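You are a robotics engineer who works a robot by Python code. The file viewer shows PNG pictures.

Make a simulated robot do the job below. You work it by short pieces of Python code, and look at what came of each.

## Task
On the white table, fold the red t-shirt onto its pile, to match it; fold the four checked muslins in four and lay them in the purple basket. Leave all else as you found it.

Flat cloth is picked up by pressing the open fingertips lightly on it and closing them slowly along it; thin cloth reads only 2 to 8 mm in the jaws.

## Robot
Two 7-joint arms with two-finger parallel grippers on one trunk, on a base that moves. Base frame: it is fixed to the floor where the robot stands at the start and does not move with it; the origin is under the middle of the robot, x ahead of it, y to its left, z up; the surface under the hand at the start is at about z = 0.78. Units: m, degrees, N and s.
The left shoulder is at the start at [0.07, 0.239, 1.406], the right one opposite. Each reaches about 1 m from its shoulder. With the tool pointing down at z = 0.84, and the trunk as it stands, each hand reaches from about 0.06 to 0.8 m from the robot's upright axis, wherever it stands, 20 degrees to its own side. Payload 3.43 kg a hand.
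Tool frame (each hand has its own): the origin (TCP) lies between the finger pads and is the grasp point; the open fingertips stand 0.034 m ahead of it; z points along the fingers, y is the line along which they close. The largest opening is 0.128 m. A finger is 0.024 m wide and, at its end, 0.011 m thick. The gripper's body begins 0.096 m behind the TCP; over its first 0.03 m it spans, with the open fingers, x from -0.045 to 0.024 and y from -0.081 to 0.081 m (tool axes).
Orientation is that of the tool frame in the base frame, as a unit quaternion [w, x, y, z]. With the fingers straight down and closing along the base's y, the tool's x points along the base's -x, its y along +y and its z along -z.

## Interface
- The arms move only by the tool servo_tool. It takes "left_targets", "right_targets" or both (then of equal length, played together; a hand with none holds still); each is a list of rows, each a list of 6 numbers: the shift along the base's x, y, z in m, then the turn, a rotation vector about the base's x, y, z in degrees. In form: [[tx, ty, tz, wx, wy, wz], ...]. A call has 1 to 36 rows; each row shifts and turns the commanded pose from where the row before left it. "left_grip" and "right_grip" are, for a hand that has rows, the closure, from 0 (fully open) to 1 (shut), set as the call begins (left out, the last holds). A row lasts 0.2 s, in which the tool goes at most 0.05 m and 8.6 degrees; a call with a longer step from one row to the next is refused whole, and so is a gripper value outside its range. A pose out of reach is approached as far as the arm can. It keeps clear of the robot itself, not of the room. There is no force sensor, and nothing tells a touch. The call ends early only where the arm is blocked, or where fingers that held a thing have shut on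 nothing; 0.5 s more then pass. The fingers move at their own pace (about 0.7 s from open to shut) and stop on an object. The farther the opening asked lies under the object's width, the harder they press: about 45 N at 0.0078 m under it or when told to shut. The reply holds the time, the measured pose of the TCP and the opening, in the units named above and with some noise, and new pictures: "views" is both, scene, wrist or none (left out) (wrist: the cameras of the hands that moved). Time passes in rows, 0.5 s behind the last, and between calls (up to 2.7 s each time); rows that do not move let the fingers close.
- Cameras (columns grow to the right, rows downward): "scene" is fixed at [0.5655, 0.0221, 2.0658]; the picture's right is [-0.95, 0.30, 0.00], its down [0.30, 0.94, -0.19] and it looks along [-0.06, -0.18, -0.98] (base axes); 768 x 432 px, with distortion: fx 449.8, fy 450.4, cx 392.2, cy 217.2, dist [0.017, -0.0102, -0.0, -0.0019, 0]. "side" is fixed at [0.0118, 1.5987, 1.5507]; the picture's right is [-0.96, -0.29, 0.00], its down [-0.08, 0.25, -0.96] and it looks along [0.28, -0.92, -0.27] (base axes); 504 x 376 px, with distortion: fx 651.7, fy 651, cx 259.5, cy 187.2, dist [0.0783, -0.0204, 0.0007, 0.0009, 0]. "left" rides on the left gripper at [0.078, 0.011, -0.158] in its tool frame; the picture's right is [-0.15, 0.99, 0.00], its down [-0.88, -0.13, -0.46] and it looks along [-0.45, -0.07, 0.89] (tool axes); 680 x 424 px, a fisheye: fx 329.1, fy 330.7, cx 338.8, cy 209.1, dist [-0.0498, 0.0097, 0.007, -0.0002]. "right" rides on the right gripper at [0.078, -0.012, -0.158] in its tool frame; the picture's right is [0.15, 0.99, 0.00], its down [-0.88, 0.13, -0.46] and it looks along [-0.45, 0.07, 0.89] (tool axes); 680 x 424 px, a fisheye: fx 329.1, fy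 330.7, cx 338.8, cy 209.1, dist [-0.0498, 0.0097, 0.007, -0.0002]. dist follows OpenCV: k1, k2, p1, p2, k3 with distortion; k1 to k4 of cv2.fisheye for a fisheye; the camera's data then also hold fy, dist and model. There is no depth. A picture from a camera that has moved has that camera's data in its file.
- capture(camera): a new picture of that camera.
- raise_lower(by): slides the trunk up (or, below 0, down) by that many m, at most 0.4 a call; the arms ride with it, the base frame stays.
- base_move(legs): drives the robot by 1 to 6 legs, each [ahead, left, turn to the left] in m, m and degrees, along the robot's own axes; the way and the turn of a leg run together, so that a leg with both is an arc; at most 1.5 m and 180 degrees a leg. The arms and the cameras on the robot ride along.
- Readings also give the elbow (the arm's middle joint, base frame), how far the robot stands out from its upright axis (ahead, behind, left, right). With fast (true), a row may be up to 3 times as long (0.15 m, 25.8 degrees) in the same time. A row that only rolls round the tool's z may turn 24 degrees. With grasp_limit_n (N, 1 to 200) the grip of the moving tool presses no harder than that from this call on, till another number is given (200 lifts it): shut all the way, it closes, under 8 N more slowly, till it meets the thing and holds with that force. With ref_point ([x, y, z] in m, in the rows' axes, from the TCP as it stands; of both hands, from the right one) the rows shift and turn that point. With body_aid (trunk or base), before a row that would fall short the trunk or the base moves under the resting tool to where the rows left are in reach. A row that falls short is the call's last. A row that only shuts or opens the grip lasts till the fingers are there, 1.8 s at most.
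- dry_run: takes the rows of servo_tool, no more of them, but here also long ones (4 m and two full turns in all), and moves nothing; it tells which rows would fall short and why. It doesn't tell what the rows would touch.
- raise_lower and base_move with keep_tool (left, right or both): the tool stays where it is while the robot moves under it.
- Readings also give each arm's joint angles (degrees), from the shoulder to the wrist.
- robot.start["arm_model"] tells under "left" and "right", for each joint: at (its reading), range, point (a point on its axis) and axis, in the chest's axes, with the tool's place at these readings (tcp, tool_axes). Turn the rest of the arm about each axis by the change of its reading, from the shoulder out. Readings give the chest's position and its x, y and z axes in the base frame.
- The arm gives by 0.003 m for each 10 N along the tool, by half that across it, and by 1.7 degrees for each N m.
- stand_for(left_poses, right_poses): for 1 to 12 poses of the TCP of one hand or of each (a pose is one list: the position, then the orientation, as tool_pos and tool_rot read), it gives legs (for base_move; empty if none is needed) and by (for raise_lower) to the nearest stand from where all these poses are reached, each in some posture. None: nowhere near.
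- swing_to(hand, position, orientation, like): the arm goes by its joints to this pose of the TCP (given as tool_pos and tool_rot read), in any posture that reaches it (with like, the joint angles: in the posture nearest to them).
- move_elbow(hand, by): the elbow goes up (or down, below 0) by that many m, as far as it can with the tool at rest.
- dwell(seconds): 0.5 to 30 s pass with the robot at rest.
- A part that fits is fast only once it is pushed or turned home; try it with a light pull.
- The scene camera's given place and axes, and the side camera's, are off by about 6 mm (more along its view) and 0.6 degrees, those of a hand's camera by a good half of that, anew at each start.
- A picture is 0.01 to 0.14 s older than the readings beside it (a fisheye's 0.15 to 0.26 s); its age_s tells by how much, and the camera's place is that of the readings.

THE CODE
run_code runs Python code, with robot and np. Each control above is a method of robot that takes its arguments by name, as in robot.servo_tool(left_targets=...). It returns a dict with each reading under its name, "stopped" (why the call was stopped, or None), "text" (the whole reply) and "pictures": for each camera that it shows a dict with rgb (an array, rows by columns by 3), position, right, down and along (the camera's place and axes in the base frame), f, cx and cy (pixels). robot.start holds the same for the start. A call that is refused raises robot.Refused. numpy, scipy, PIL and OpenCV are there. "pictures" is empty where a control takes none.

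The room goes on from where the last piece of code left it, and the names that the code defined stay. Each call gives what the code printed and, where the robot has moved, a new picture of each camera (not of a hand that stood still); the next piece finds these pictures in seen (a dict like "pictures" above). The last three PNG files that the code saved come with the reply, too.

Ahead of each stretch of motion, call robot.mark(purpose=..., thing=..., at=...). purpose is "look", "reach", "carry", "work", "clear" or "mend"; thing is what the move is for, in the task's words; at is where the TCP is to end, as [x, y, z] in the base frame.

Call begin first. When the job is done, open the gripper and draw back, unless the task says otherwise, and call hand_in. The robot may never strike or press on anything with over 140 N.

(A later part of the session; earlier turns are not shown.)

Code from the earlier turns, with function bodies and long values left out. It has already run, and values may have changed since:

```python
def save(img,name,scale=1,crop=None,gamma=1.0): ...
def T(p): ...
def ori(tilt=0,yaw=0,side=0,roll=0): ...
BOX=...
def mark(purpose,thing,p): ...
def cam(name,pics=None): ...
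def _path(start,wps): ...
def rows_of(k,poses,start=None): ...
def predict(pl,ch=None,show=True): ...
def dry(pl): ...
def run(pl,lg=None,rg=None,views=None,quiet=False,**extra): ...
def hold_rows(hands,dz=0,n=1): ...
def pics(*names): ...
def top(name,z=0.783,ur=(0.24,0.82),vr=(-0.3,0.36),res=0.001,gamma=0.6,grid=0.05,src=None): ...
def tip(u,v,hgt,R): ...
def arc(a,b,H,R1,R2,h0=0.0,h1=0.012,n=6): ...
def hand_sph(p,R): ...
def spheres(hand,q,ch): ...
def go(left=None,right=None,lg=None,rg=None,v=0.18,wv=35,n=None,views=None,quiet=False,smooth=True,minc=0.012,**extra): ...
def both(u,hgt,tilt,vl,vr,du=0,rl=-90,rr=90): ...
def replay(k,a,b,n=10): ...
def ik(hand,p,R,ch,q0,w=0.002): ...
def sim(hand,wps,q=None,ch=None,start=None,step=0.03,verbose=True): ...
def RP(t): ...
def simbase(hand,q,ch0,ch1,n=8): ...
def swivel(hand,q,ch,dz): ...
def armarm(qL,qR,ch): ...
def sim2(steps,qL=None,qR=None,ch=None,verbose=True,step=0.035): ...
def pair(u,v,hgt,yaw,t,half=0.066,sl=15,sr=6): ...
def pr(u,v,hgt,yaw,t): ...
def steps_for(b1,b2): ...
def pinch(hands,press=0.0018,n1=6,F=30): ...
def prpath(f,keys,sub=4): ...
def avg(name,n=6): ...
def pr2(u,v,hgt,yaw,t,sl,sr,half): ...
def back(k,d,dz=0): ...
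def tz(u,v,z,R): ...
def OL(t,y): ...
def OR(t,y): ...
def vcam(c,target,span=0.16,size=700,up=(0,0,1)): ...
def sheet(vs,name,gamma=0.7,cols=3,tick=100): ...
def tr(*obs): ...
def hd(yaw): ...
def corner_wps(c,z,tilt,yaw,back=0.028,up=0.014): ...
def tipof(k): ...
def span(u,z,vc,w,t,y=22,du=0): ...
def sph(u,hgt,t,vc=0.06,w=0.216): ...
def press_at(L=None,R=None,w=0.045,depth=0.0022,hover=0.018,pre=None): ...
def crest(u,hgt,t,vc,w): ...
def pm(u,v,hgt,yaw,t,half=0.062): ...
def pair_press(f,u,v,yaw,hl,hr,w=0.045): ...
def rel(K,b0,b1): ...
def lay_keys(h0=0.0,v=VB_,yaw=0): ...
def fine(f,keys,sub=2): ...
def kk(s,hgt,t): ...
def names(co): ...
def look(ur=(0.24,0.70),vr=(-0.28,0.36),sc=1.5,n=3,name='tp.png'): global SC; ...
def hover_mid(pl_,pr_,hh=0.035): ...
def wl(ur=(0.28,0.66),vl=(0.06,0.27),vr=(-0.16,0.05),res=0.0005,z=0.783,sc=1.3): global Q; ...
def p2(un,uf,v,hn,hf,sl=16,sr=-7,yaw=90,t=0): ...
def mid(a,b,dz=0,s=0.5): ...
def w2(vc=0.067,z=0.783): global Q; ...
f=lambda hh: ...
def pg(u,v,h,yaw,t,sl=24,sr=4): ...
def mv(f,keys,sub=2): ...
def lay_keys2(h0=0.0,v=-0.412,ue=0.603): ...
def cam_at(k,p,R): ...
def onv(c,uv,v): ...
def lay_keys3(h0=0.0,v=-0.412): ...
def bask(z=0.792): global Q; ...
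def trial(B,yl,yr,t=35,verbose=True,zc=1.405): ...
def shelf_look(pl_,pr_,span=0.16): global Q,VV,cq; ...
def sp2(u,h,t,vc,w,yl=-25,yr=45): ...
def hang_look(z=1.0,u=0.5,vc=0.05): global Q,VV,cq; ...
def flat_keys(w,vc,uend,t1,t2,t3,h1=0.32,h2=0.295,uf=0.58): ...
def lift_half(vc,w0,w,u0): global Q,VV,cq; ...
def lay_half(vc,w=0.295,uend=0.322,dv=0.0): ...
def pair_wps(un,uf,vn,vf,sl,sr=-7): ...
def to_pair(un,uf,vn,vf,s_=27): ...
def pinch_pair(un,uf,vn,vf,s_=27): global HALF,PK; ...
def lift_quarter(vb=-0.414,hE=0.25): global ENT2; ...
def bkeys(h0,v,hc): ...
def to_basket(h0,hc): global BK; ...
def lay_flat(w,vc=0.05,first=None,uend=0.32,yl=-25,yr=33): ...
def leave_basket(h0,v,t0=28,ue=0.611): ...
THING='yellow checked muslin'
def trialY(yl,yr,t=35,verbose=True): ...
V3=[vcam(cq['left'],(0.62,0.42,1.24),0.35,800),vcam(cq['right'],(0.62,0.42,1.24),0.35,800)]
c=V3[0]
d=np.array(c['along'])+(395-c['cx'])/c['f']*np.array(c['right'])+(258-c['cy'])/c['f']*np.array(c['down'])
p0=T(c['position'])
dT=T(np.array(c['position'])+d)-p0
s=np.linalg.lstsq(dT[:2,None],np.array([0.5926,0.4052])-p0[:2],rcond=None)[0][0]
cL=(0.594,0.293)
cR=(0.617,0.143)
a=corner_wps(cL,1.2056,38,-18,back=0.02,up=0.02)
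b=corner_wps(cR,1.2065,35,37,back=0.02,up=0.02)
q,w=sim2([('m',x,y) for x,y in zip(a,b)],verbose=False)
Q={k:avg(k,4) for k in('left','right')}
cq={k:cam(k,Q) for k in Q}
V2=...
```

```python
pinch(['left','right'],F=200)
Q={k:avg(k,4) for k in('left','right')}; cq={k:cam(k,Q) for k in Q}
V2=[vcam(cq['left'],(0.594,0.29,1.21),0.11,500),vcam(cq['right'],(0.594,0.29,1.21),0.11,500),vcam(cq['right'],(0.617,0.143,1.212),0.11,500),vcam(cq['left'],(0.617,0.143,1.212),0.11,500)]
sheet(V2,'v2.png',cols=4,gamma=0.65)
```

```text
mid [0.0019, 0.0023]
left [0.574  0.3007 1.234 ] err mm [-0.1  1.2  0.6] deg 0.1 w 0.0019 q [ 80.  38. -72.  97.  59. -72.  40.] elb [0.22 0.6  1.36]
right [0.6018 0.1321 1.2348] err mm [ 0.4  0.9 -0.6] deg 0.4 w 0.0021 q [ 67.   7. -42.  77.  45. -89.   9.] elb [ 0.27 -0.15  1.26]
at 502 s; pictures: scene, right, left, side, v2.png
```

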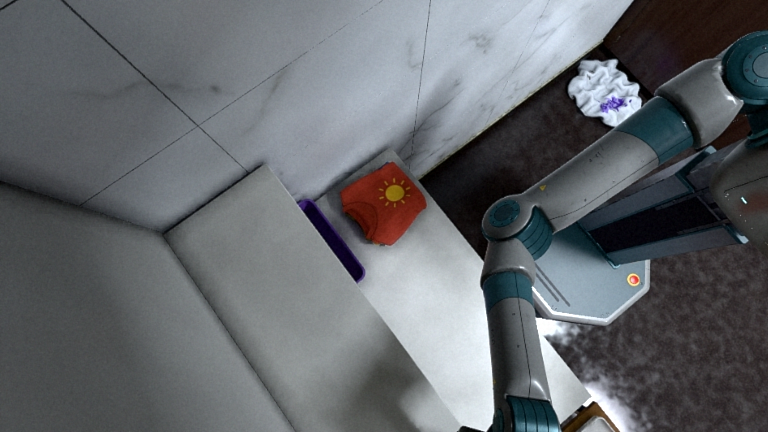

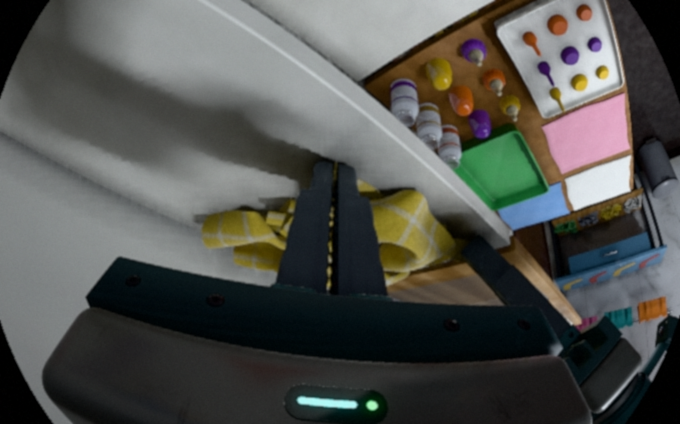

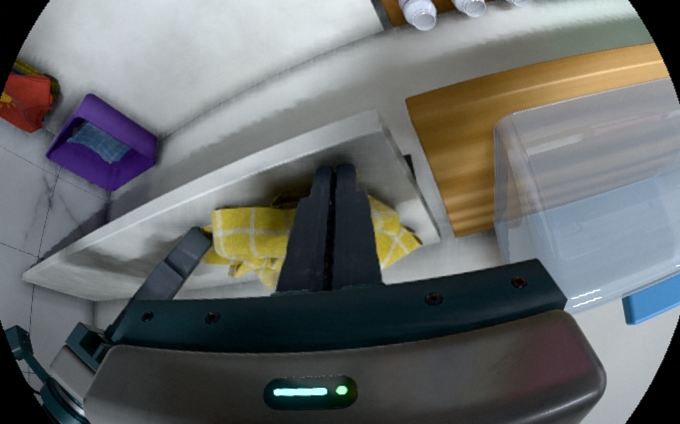

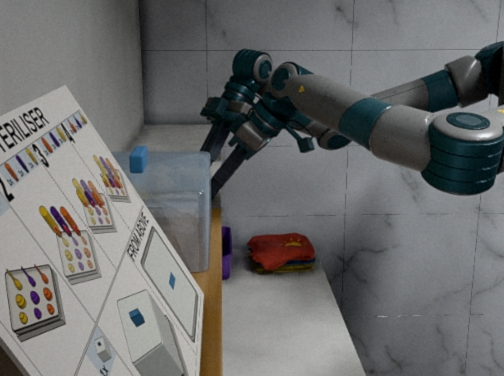

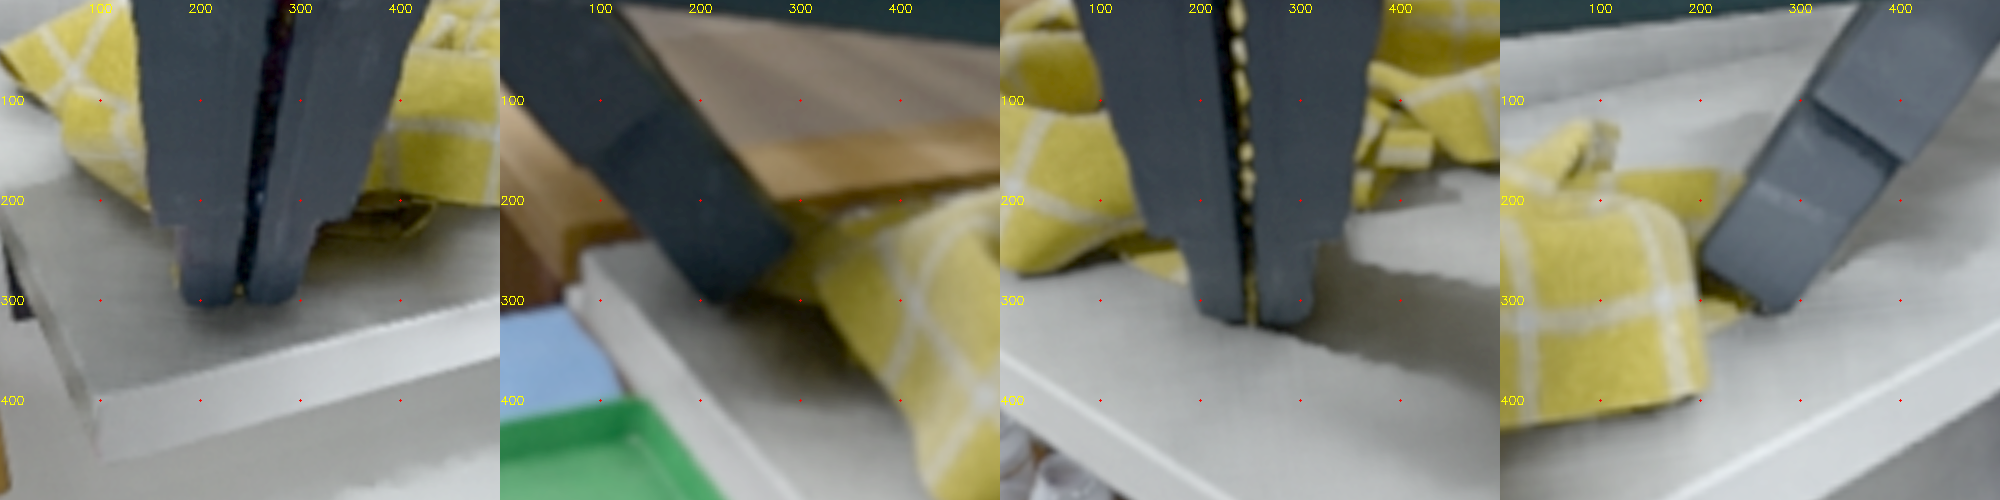

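```python
P_=[(tz(0.580,0.285,1.24,ori(40,-18)),tz(0.592,0.122,1.24,ori(38,33))),span(0.53,1.31,0.16,0.20,46),span(0.46,1.38,0.095,0.225,55),span(0.425,1.385,0.06,0.235,55)]
q,w=sim2([('m',*p) for p in P_],verbose=False); print({a_:b_ for a_,b_ in w.items() if b_<0.06}); assert min(w.values())>0.018
mark('carry',THING,sp2(0.32,0.010,34,0.07,0.27)[0][0])
go(left=[p[0] for p in P_],right=[p[1] for p in P_],v=0.17)
hang_look(z=1.25,u=0.47,vc=0.06)
```

```text
{'llid': 0.041, '-err': 0.05}
clearance {('left', 'lid'): 0.034}
left [0.3999 0.1875 1.4042] err mm [ 0.7 -0.5 -0.3] deg 0.3 w 0.0019 q [ 92.  35. -66. 132.  55. -90.  69.] elb [0.24 0.58 1.43]
right [ 0.3994 -0.0683  1.4044] err mm [ 0.3 -0.4 -0.1] deg 0.2 w 0.0021 q [ 70.  42. -34. 134.  59. -99.  46.] elb [ 0.19 -0.39  1.32]
at 507 s; pictures: scene, right, left, side, v.png
```

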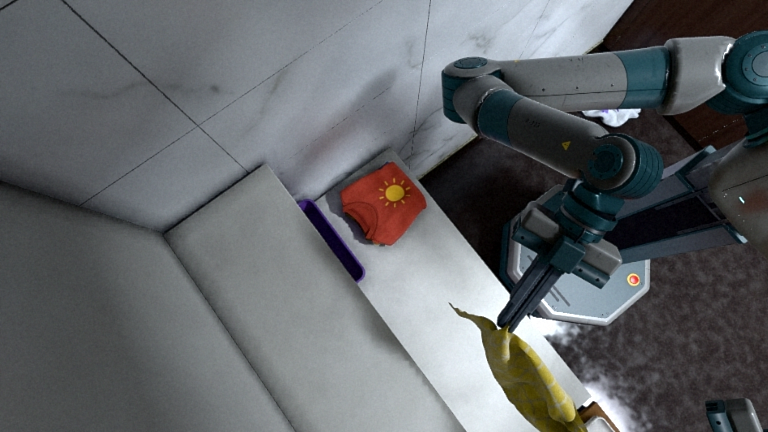

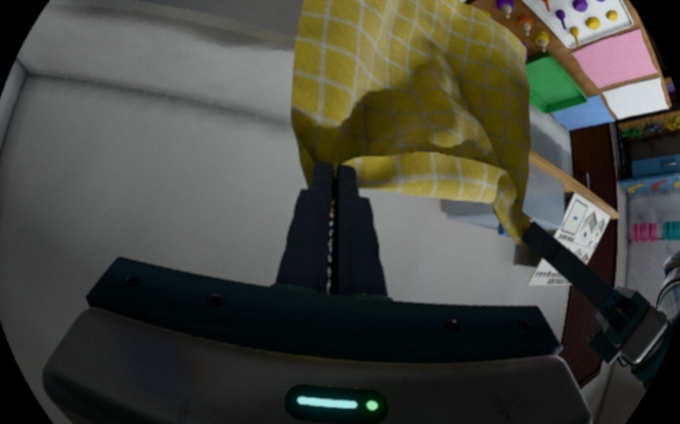

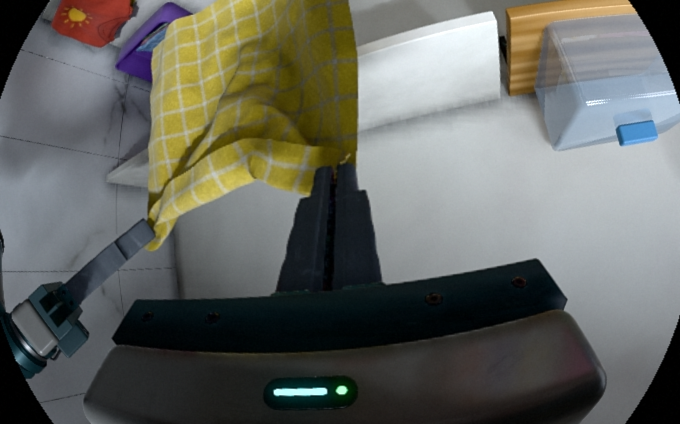

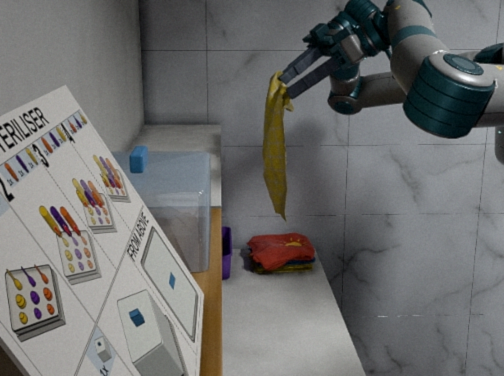

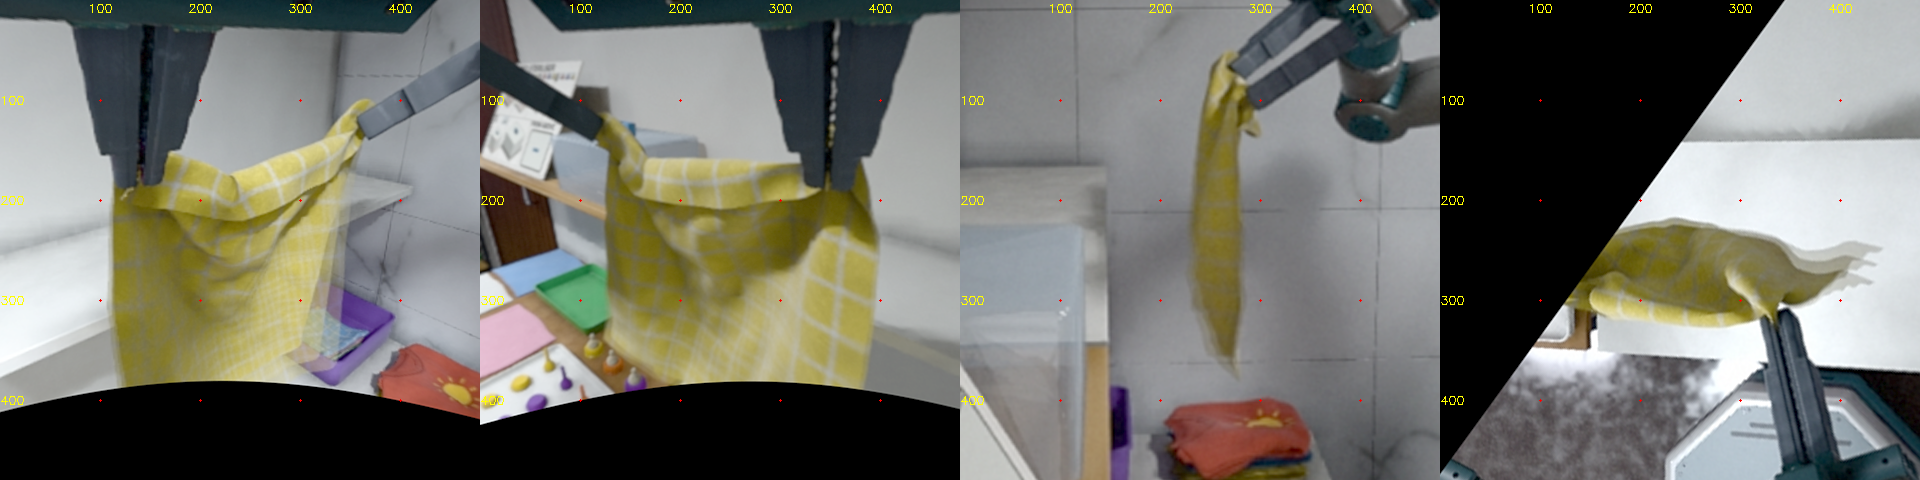

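```python
Q={k:avg(k,6) for k in('left','right','scene')}; cq={k:cam(k,Q) for k in Q}
VV=[vcam(cq['left'],(0.43,0.06,1.37),0.30,900),vcam(cq['right'],(0.43,0.06,1.37),0.30,900)]
sheet(VV,'v.png',cols=2,gamma=0.65)
```

```text
at 509 s; pictures: v.png
```

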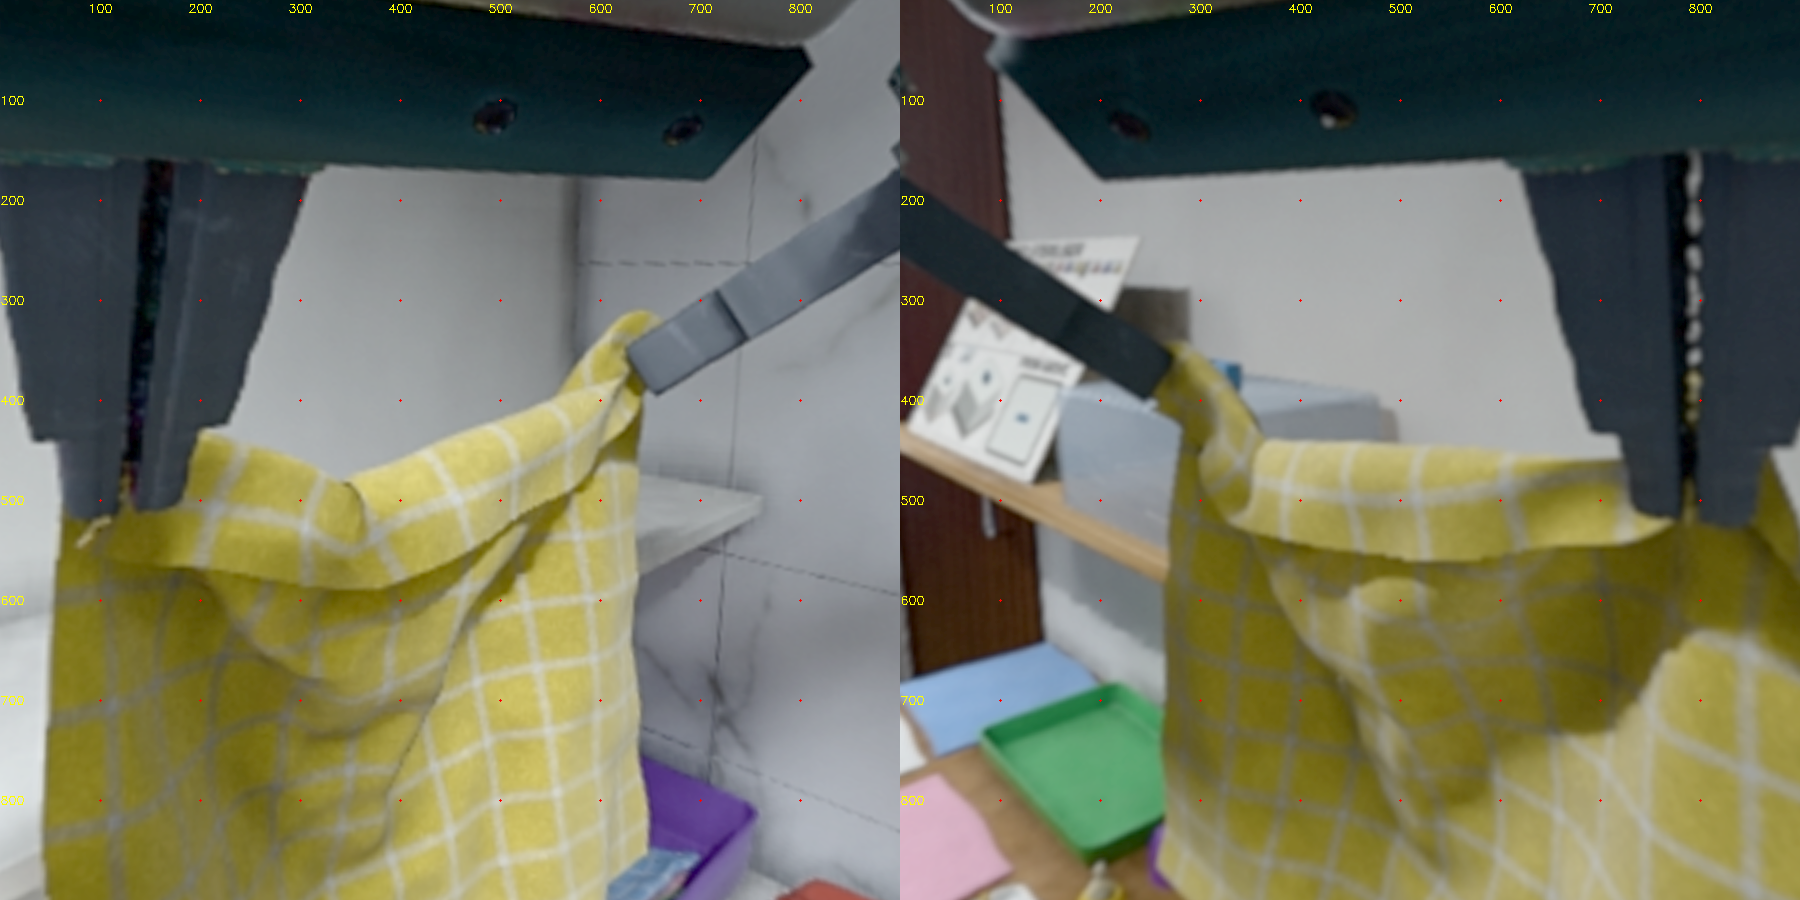

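```python
pts=[]
for a,b in [((203,567),(302,470)),((290,580),(320,512)),((385,586),(395,542)),((470,550),(452,552)),((517,521),(522,561)),((570,491),(615,553)),((595,463),(728,545))]:
    p,e=tr((VV[0],a),(VV[1],b)); pts.append(p); print(a,b,p,e)
print(tipof('left').round(3),tipof('right').round(3))
for a,b in [((203,567),(320,512)),((290,580),(345,530)),((300,582),(350,531))]:
    print(a,b,tr((VV[0],a),(VV[1],b)))
save(top('scene',src=Q,z=1.36,ur=(0.33,0.56),vr=(-0.15,0.2),res=0.0005,grid=0.02),'w.png',scale=1.5)
```

```text
(203, 567) (302, 470) [0.4326 0.152  1.35  ] [0.0037, 0.0037]
(290, 580) (320, 512) [0.4259 0.1285 1.3397] [0.0053, 0.0053]
(385, 586) (395, 542) [0.4304 0.0901 1.3305] [0.0001, 0.0001]
(470, 550) (452, 552) [0.4258 0.0549 1.3356] [0.001, 0.001]
(517, 521) (522, 561) [0.4282 0.026  1.339 ] [0.0014, 0.0014]
(570, 491) (615, 553) [ 0.4289 -0.0071  1.3467] [0.0046, 0.0046]
(595, 463) (728, 545) [ 0.437  -0.0365  1.3529] [0.0061, 0.0061]
[0.426 0.177 1.385] [ 0.425 -0.058  1.385]
(203, 567) (320, 512) (array([0.4394, 0.1457, 1.3391]), [0.0111, 0.0111])
(290, 580) (345, 530) (array([0.4338, 0.1219, 1.3339]), [0.0071, 0.0071])
(300, 582) (350, 531) (array([0.4336, 0.1188, 1.3333]), [0.0062, 0.0062])
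at 509 s; pictures: w.png
```

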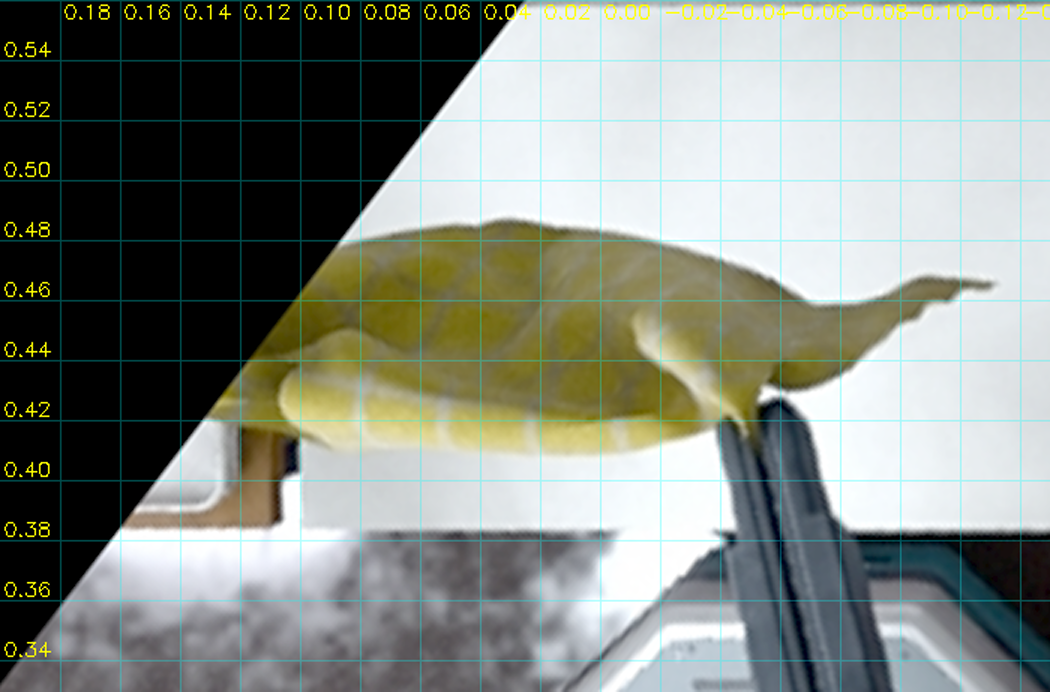

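```python
wY=0.272
P_=[sp2(0.43,0.52,54,0.06,0.258,-24,28),sp2(0.45,0.42,53,0.06,wY,-25,33),sp2(0.50,0.36,55,0.06,wY,-25,33)]
q,w=sim2([('m',*p) for p in P_],verbose=False); print({a_:b_ for a_,b_ in w.items() if b_<0.06}); assert min(w.values())>0.018
go(left=[p[0] for p in P_],right=[p[1] for p in P_],v=0.17)
Q={k:avg(k,4) for k in('left','right','side')}; cq={k:cam(k,Q) for k in Q}
VV=[vcam(cq['left'],(0.5,0.06,1.10),0.36,660),vcam(cq['right'],(0.5,0.06,1.10),0.36,660),vcam(cq['side'],(0.5,0.06,0.98),0.45,660)]
sheet(VV,'v.png',cols=3,gamma=0.6)
```

```text
{'rwall': 0.044, '-err': 0.05}
left [0.4753 0.2073 1.1619] err mm [ 0.5 -0.4 -0.1] deg 0.1 w 0.0019 q [ 67.  40. -79. 121.  26. -64.  62.] elb [0.19 0.61 1.28]
right [ 0.4767 -0.0915  1.1614] err mm [ 0.1 -0.3 -0.6] deg 0.1 w 0.0021 q [ 39.  47. -37. 118.  48. -60.  18.] elb [ 0.08 -0.42  1.18]
at 514 s; pictures: scene, right, left, side, v.png
```

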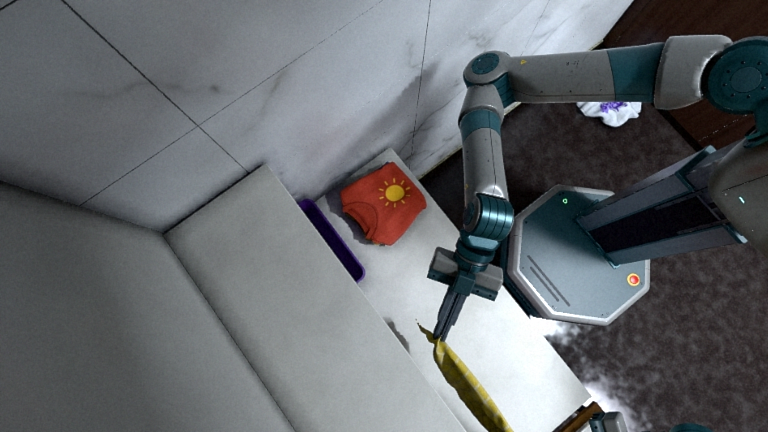

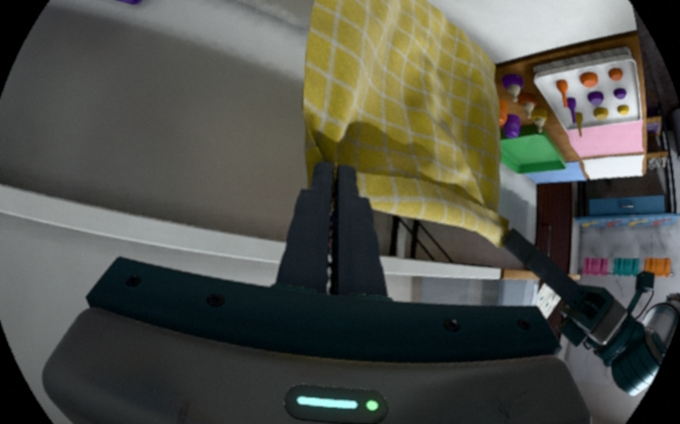

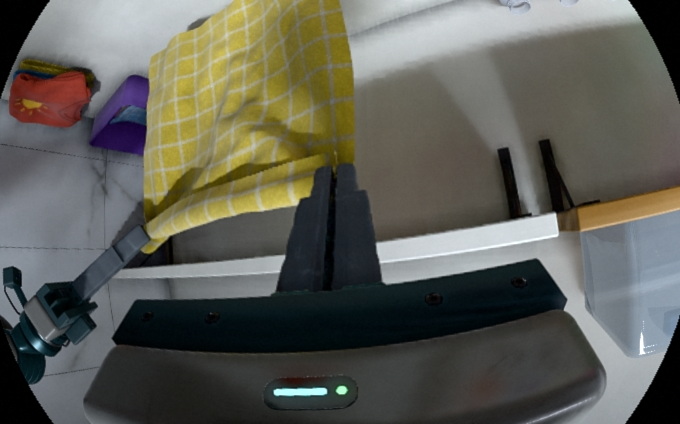

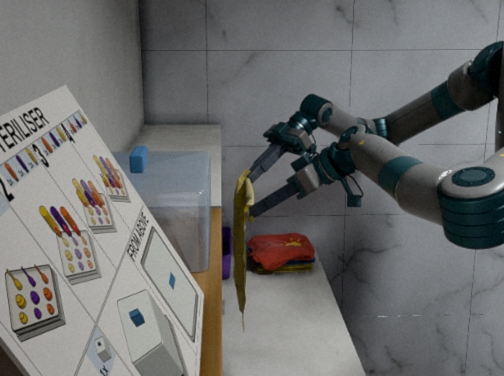

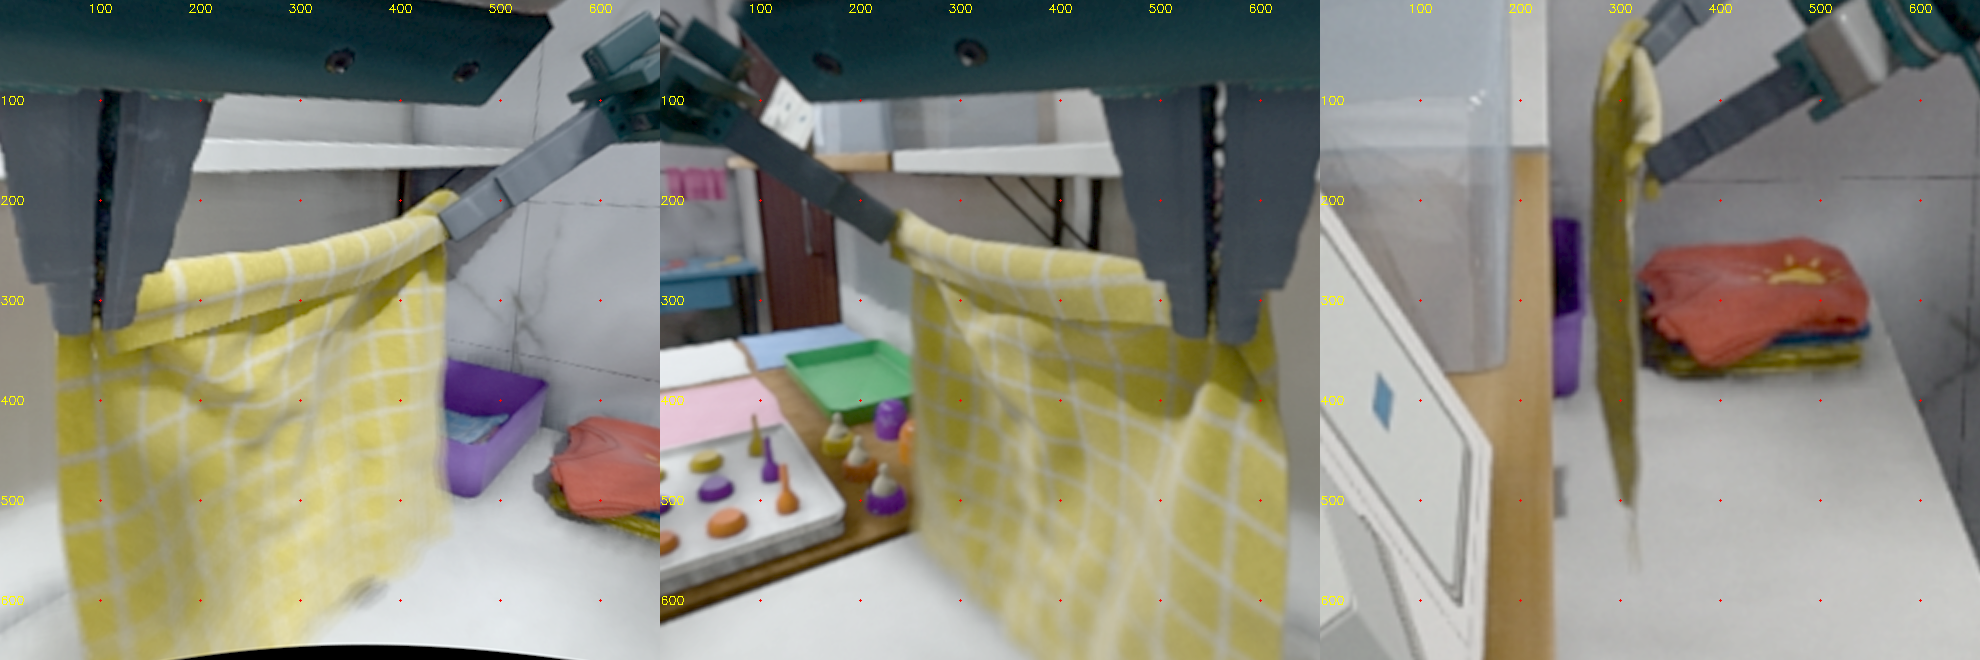

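```python
wY=0.278
lay_flat(wY,vc=0.06)
look(ur=(0.24,0.60),vr=(-0.18,0.28),sc=2.8,n=6)
Q={k:avg(k,3) for k in('left','right')}
save(np.hstack([Q['left']['rgb'][::-1,::-1],Q['right']['rgb'][::-1,::-1]]),'lr.png',scale=1.4,gamma=0.6)
```

```text
{'lshelf': 0.055, 'ltray': 0.047, 'rshelf': 0.038, '-err': 0.05}
clearance {('right', 'shelf'): 0.039}
left [0.3023 0.2162 0.8202] err mm [-0.5 -0.9 -0.5] deg 0.1 w 0.0019 q [ 39.  36. -91. 109.   8. -59.  67.] elb [0.1  0.58 1.12]
right [ 0.3038 -0.0781  0.8202] err mm [-0.2  1.2 -0.5] deg 0.2 w 0.0021 q [  9.  40. -45. 109.  25. -53.  16.] elb [-0.05 -0.38  1.07]
at 519 s; pictures: scene, right, left, side, tp.png, lr.png
```

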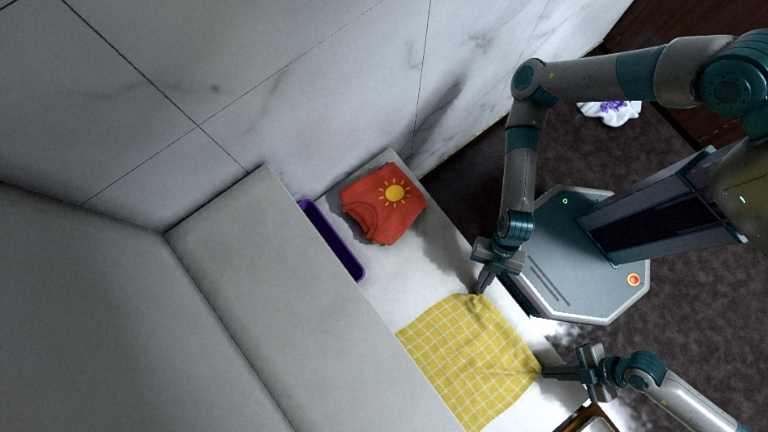

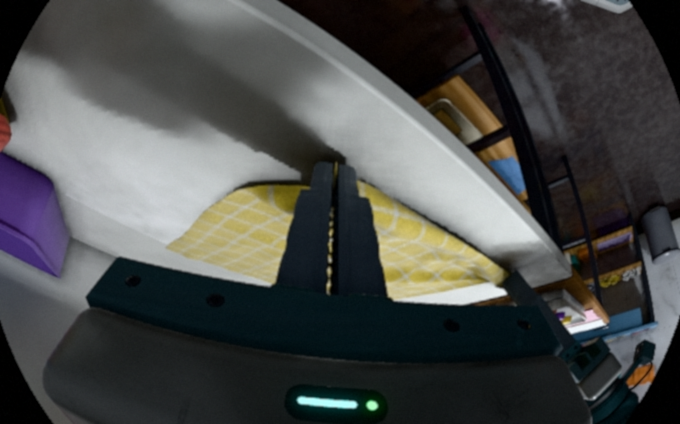

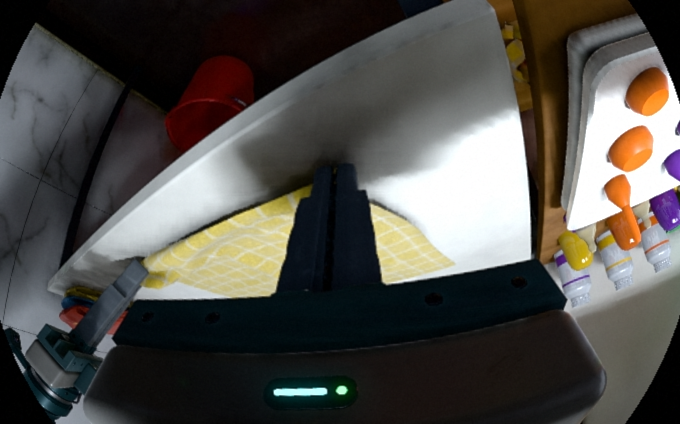

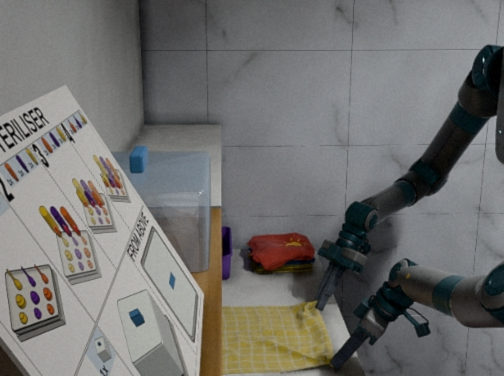

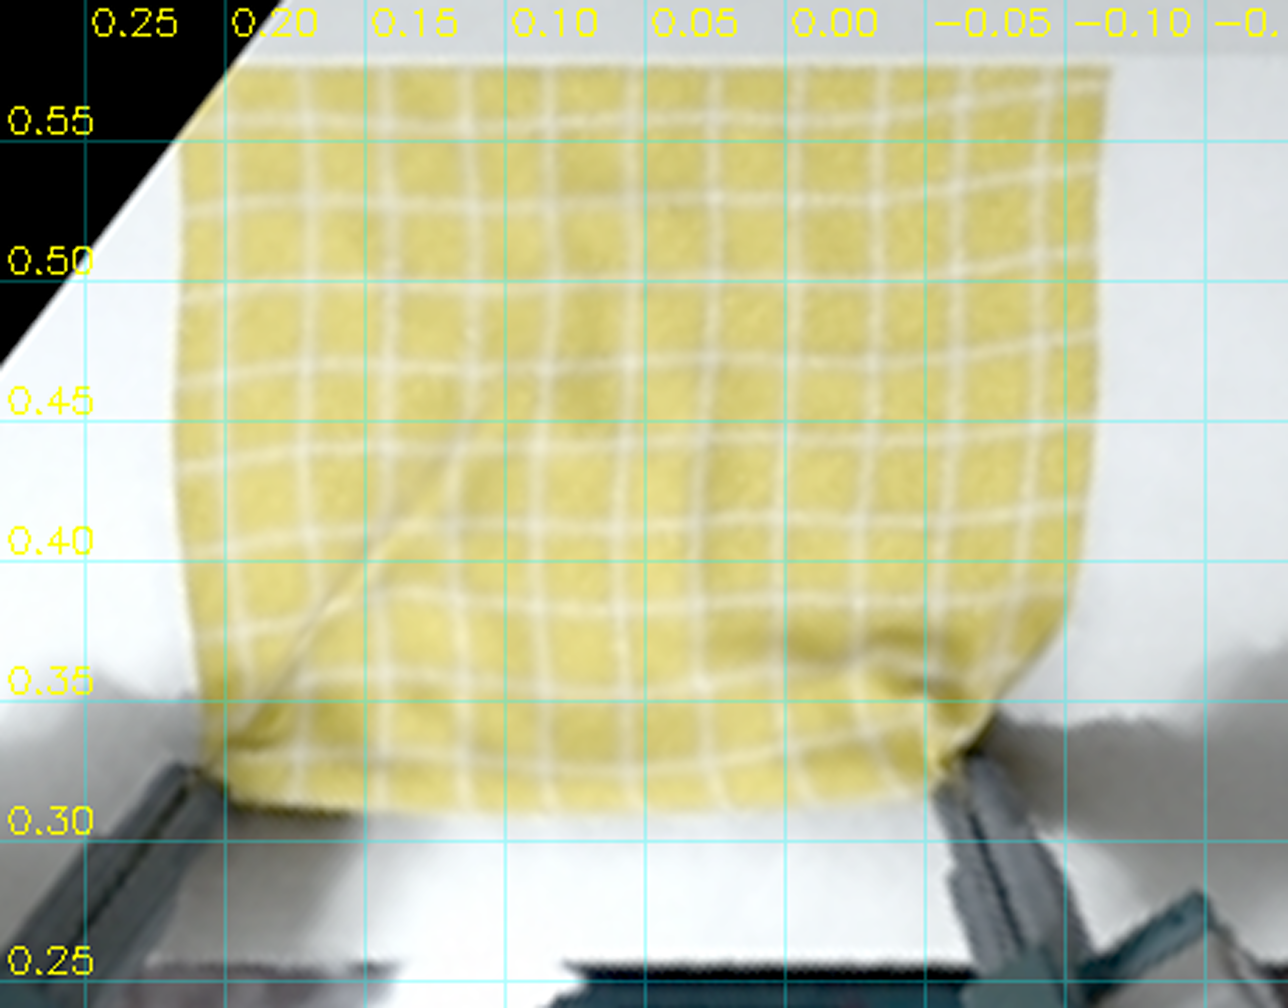

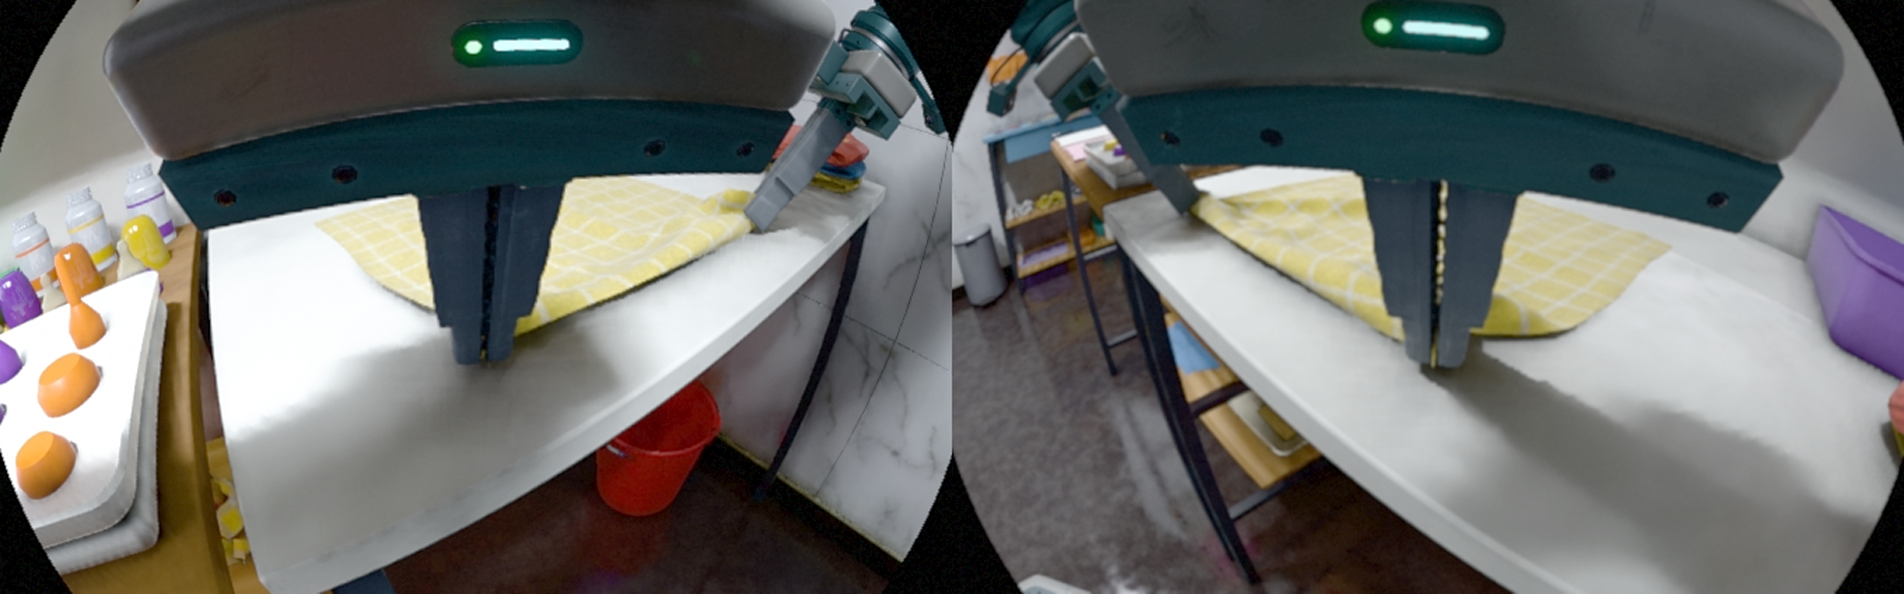

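```python
go(left=[tip(0.320,0.203,0.009,ori(34,-25))],right=[tip(0.313,-0.076,0.009,ori(34,33))],v=0.04,quiet=True)
mark('reach',THING,tip(0.474,0.201,0,ori(0,4,0,-90))[0])
hover_mid((0.473,0.201,4),(0.486,-0.095,4),hh=0.04)
look(ur=(0.24,0.60),vr=(-0.18,0.28),sc=2.8,n=6)
wl(ur=(0.28,0.68),vl=(0.06,0.27),vr=(-0.16,0.05))
```

```text
{'ltray': 0.053, 'rshelf': 0.053, '-err': 0.05}
left [0.4732 0.2012 0.8557] err mm [ 0.2  0.2 -0.8] deg 0.3 w 0.0448 q [  69.   13. -105.   62.   80.  -64.  -32.] elb [0.26 0.43 1.25]
right [ 0.4862 -0.0945  0.8564] err mm [ 0.2  0.5 -0.1] deg 0.1 w 0.045 q [ 53.  24. -68.  64.  57. -80. -58.] elb [ 0.2  -0.26  1.17]
at 524 s; pictures: scene, right, left, side, tp.png, w.png
```

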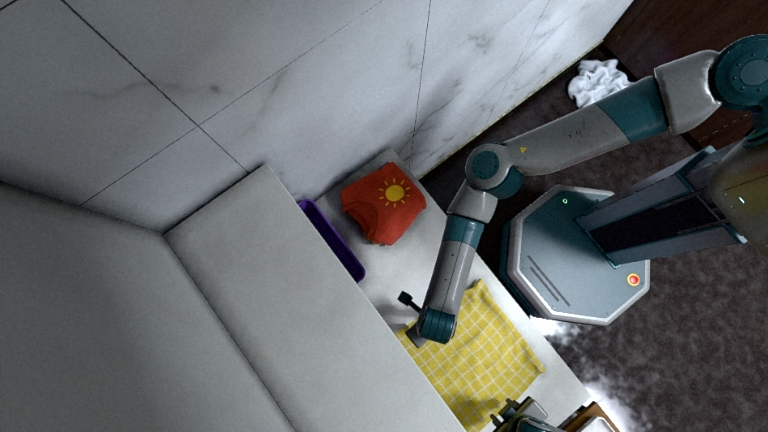

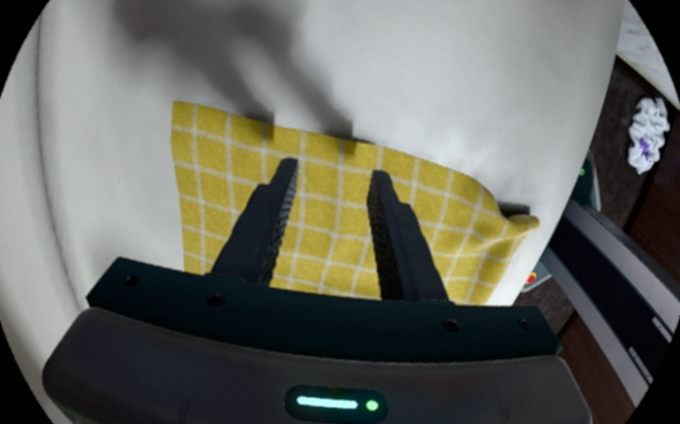

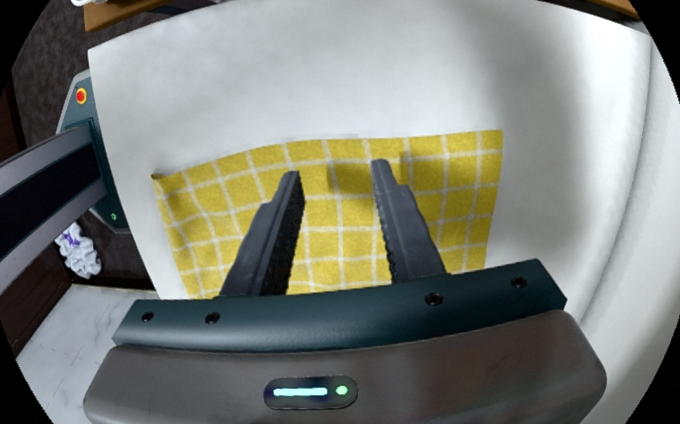

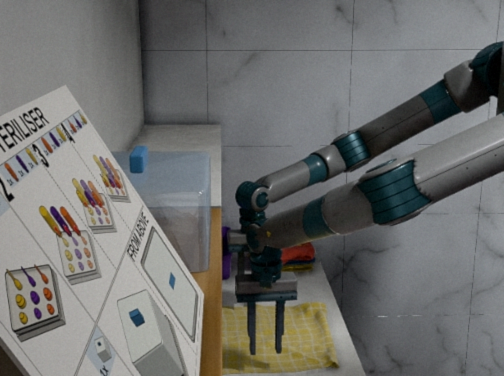

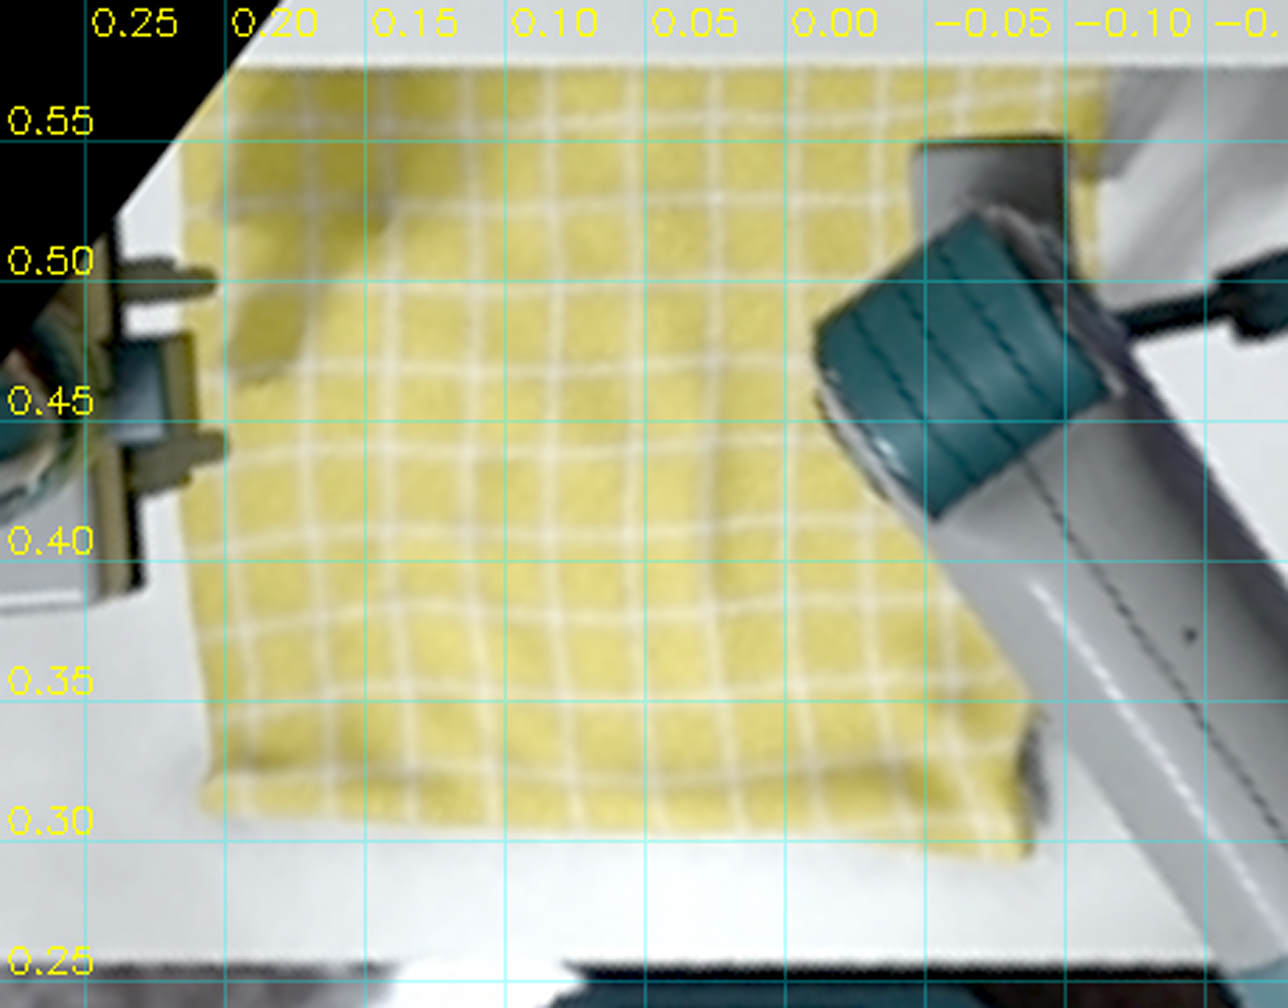

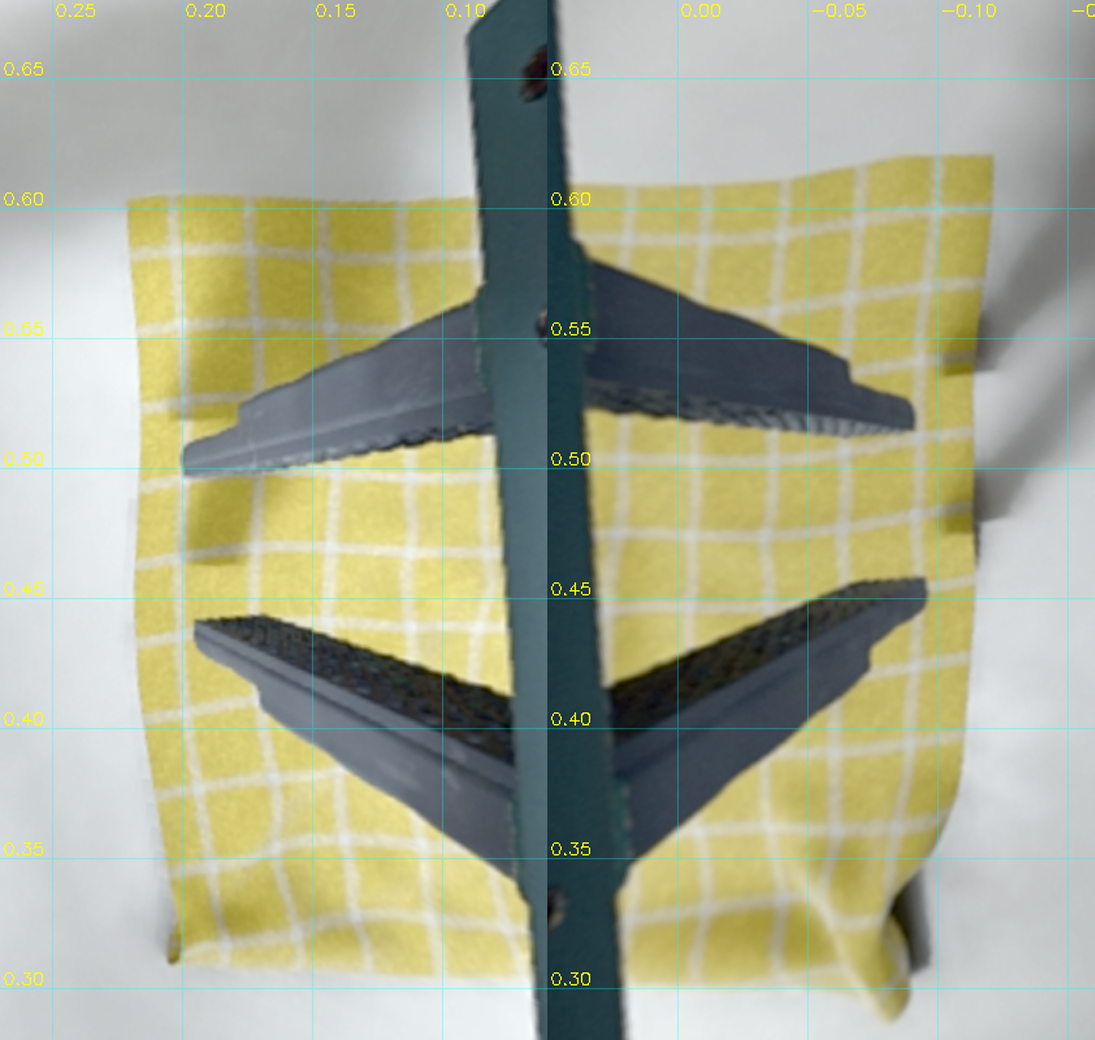

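```python
press_at(L=(0.444,0.202,ori(0,5,0,-90)),R=(0.463,-0.097,ori(0,5,0,90)),w=0.045)
pinch(['left','right'],F=200)
wl(ur=(0.28,0.66))
```

```text
left [0.4447 0.202  0.8153] err mm [ 0.7 -0.   1.8] deg 0.2 w 0.0448 q [  66.   13. -107.   63.   78.  -60.  -28.] elb [0.26 0.43 1.23]
right [ 0.4637 -0.0961  0.8153] err mm [0.7 0.9 1.8] deg 0.1 w 0.045 q [ 49.  24. -68.  63.  56. -76. -59.] elb [ 0.18 -0.26  1.15]
mid [0.0103, 0.0023]
left [0.445  0.2015 0.8153] err mm [ 1.  -0.5  0.8] deg 0.4 w 0.0068 q [  66.   13. -107.   63.   77.  -60.  -28.] elb [0.26 0.43 1.23]
right [ 0.4638 -0.0963  0.8154] err mm [0.8 0.7 0.9] deg 0.1 w 0.0023 q [ 49.  24. -68.  63.  56. -76. -59.] elb [ 0.18 -0.27  1.15]
at 530 s; pictures: scene, right, left, side, w.png
```

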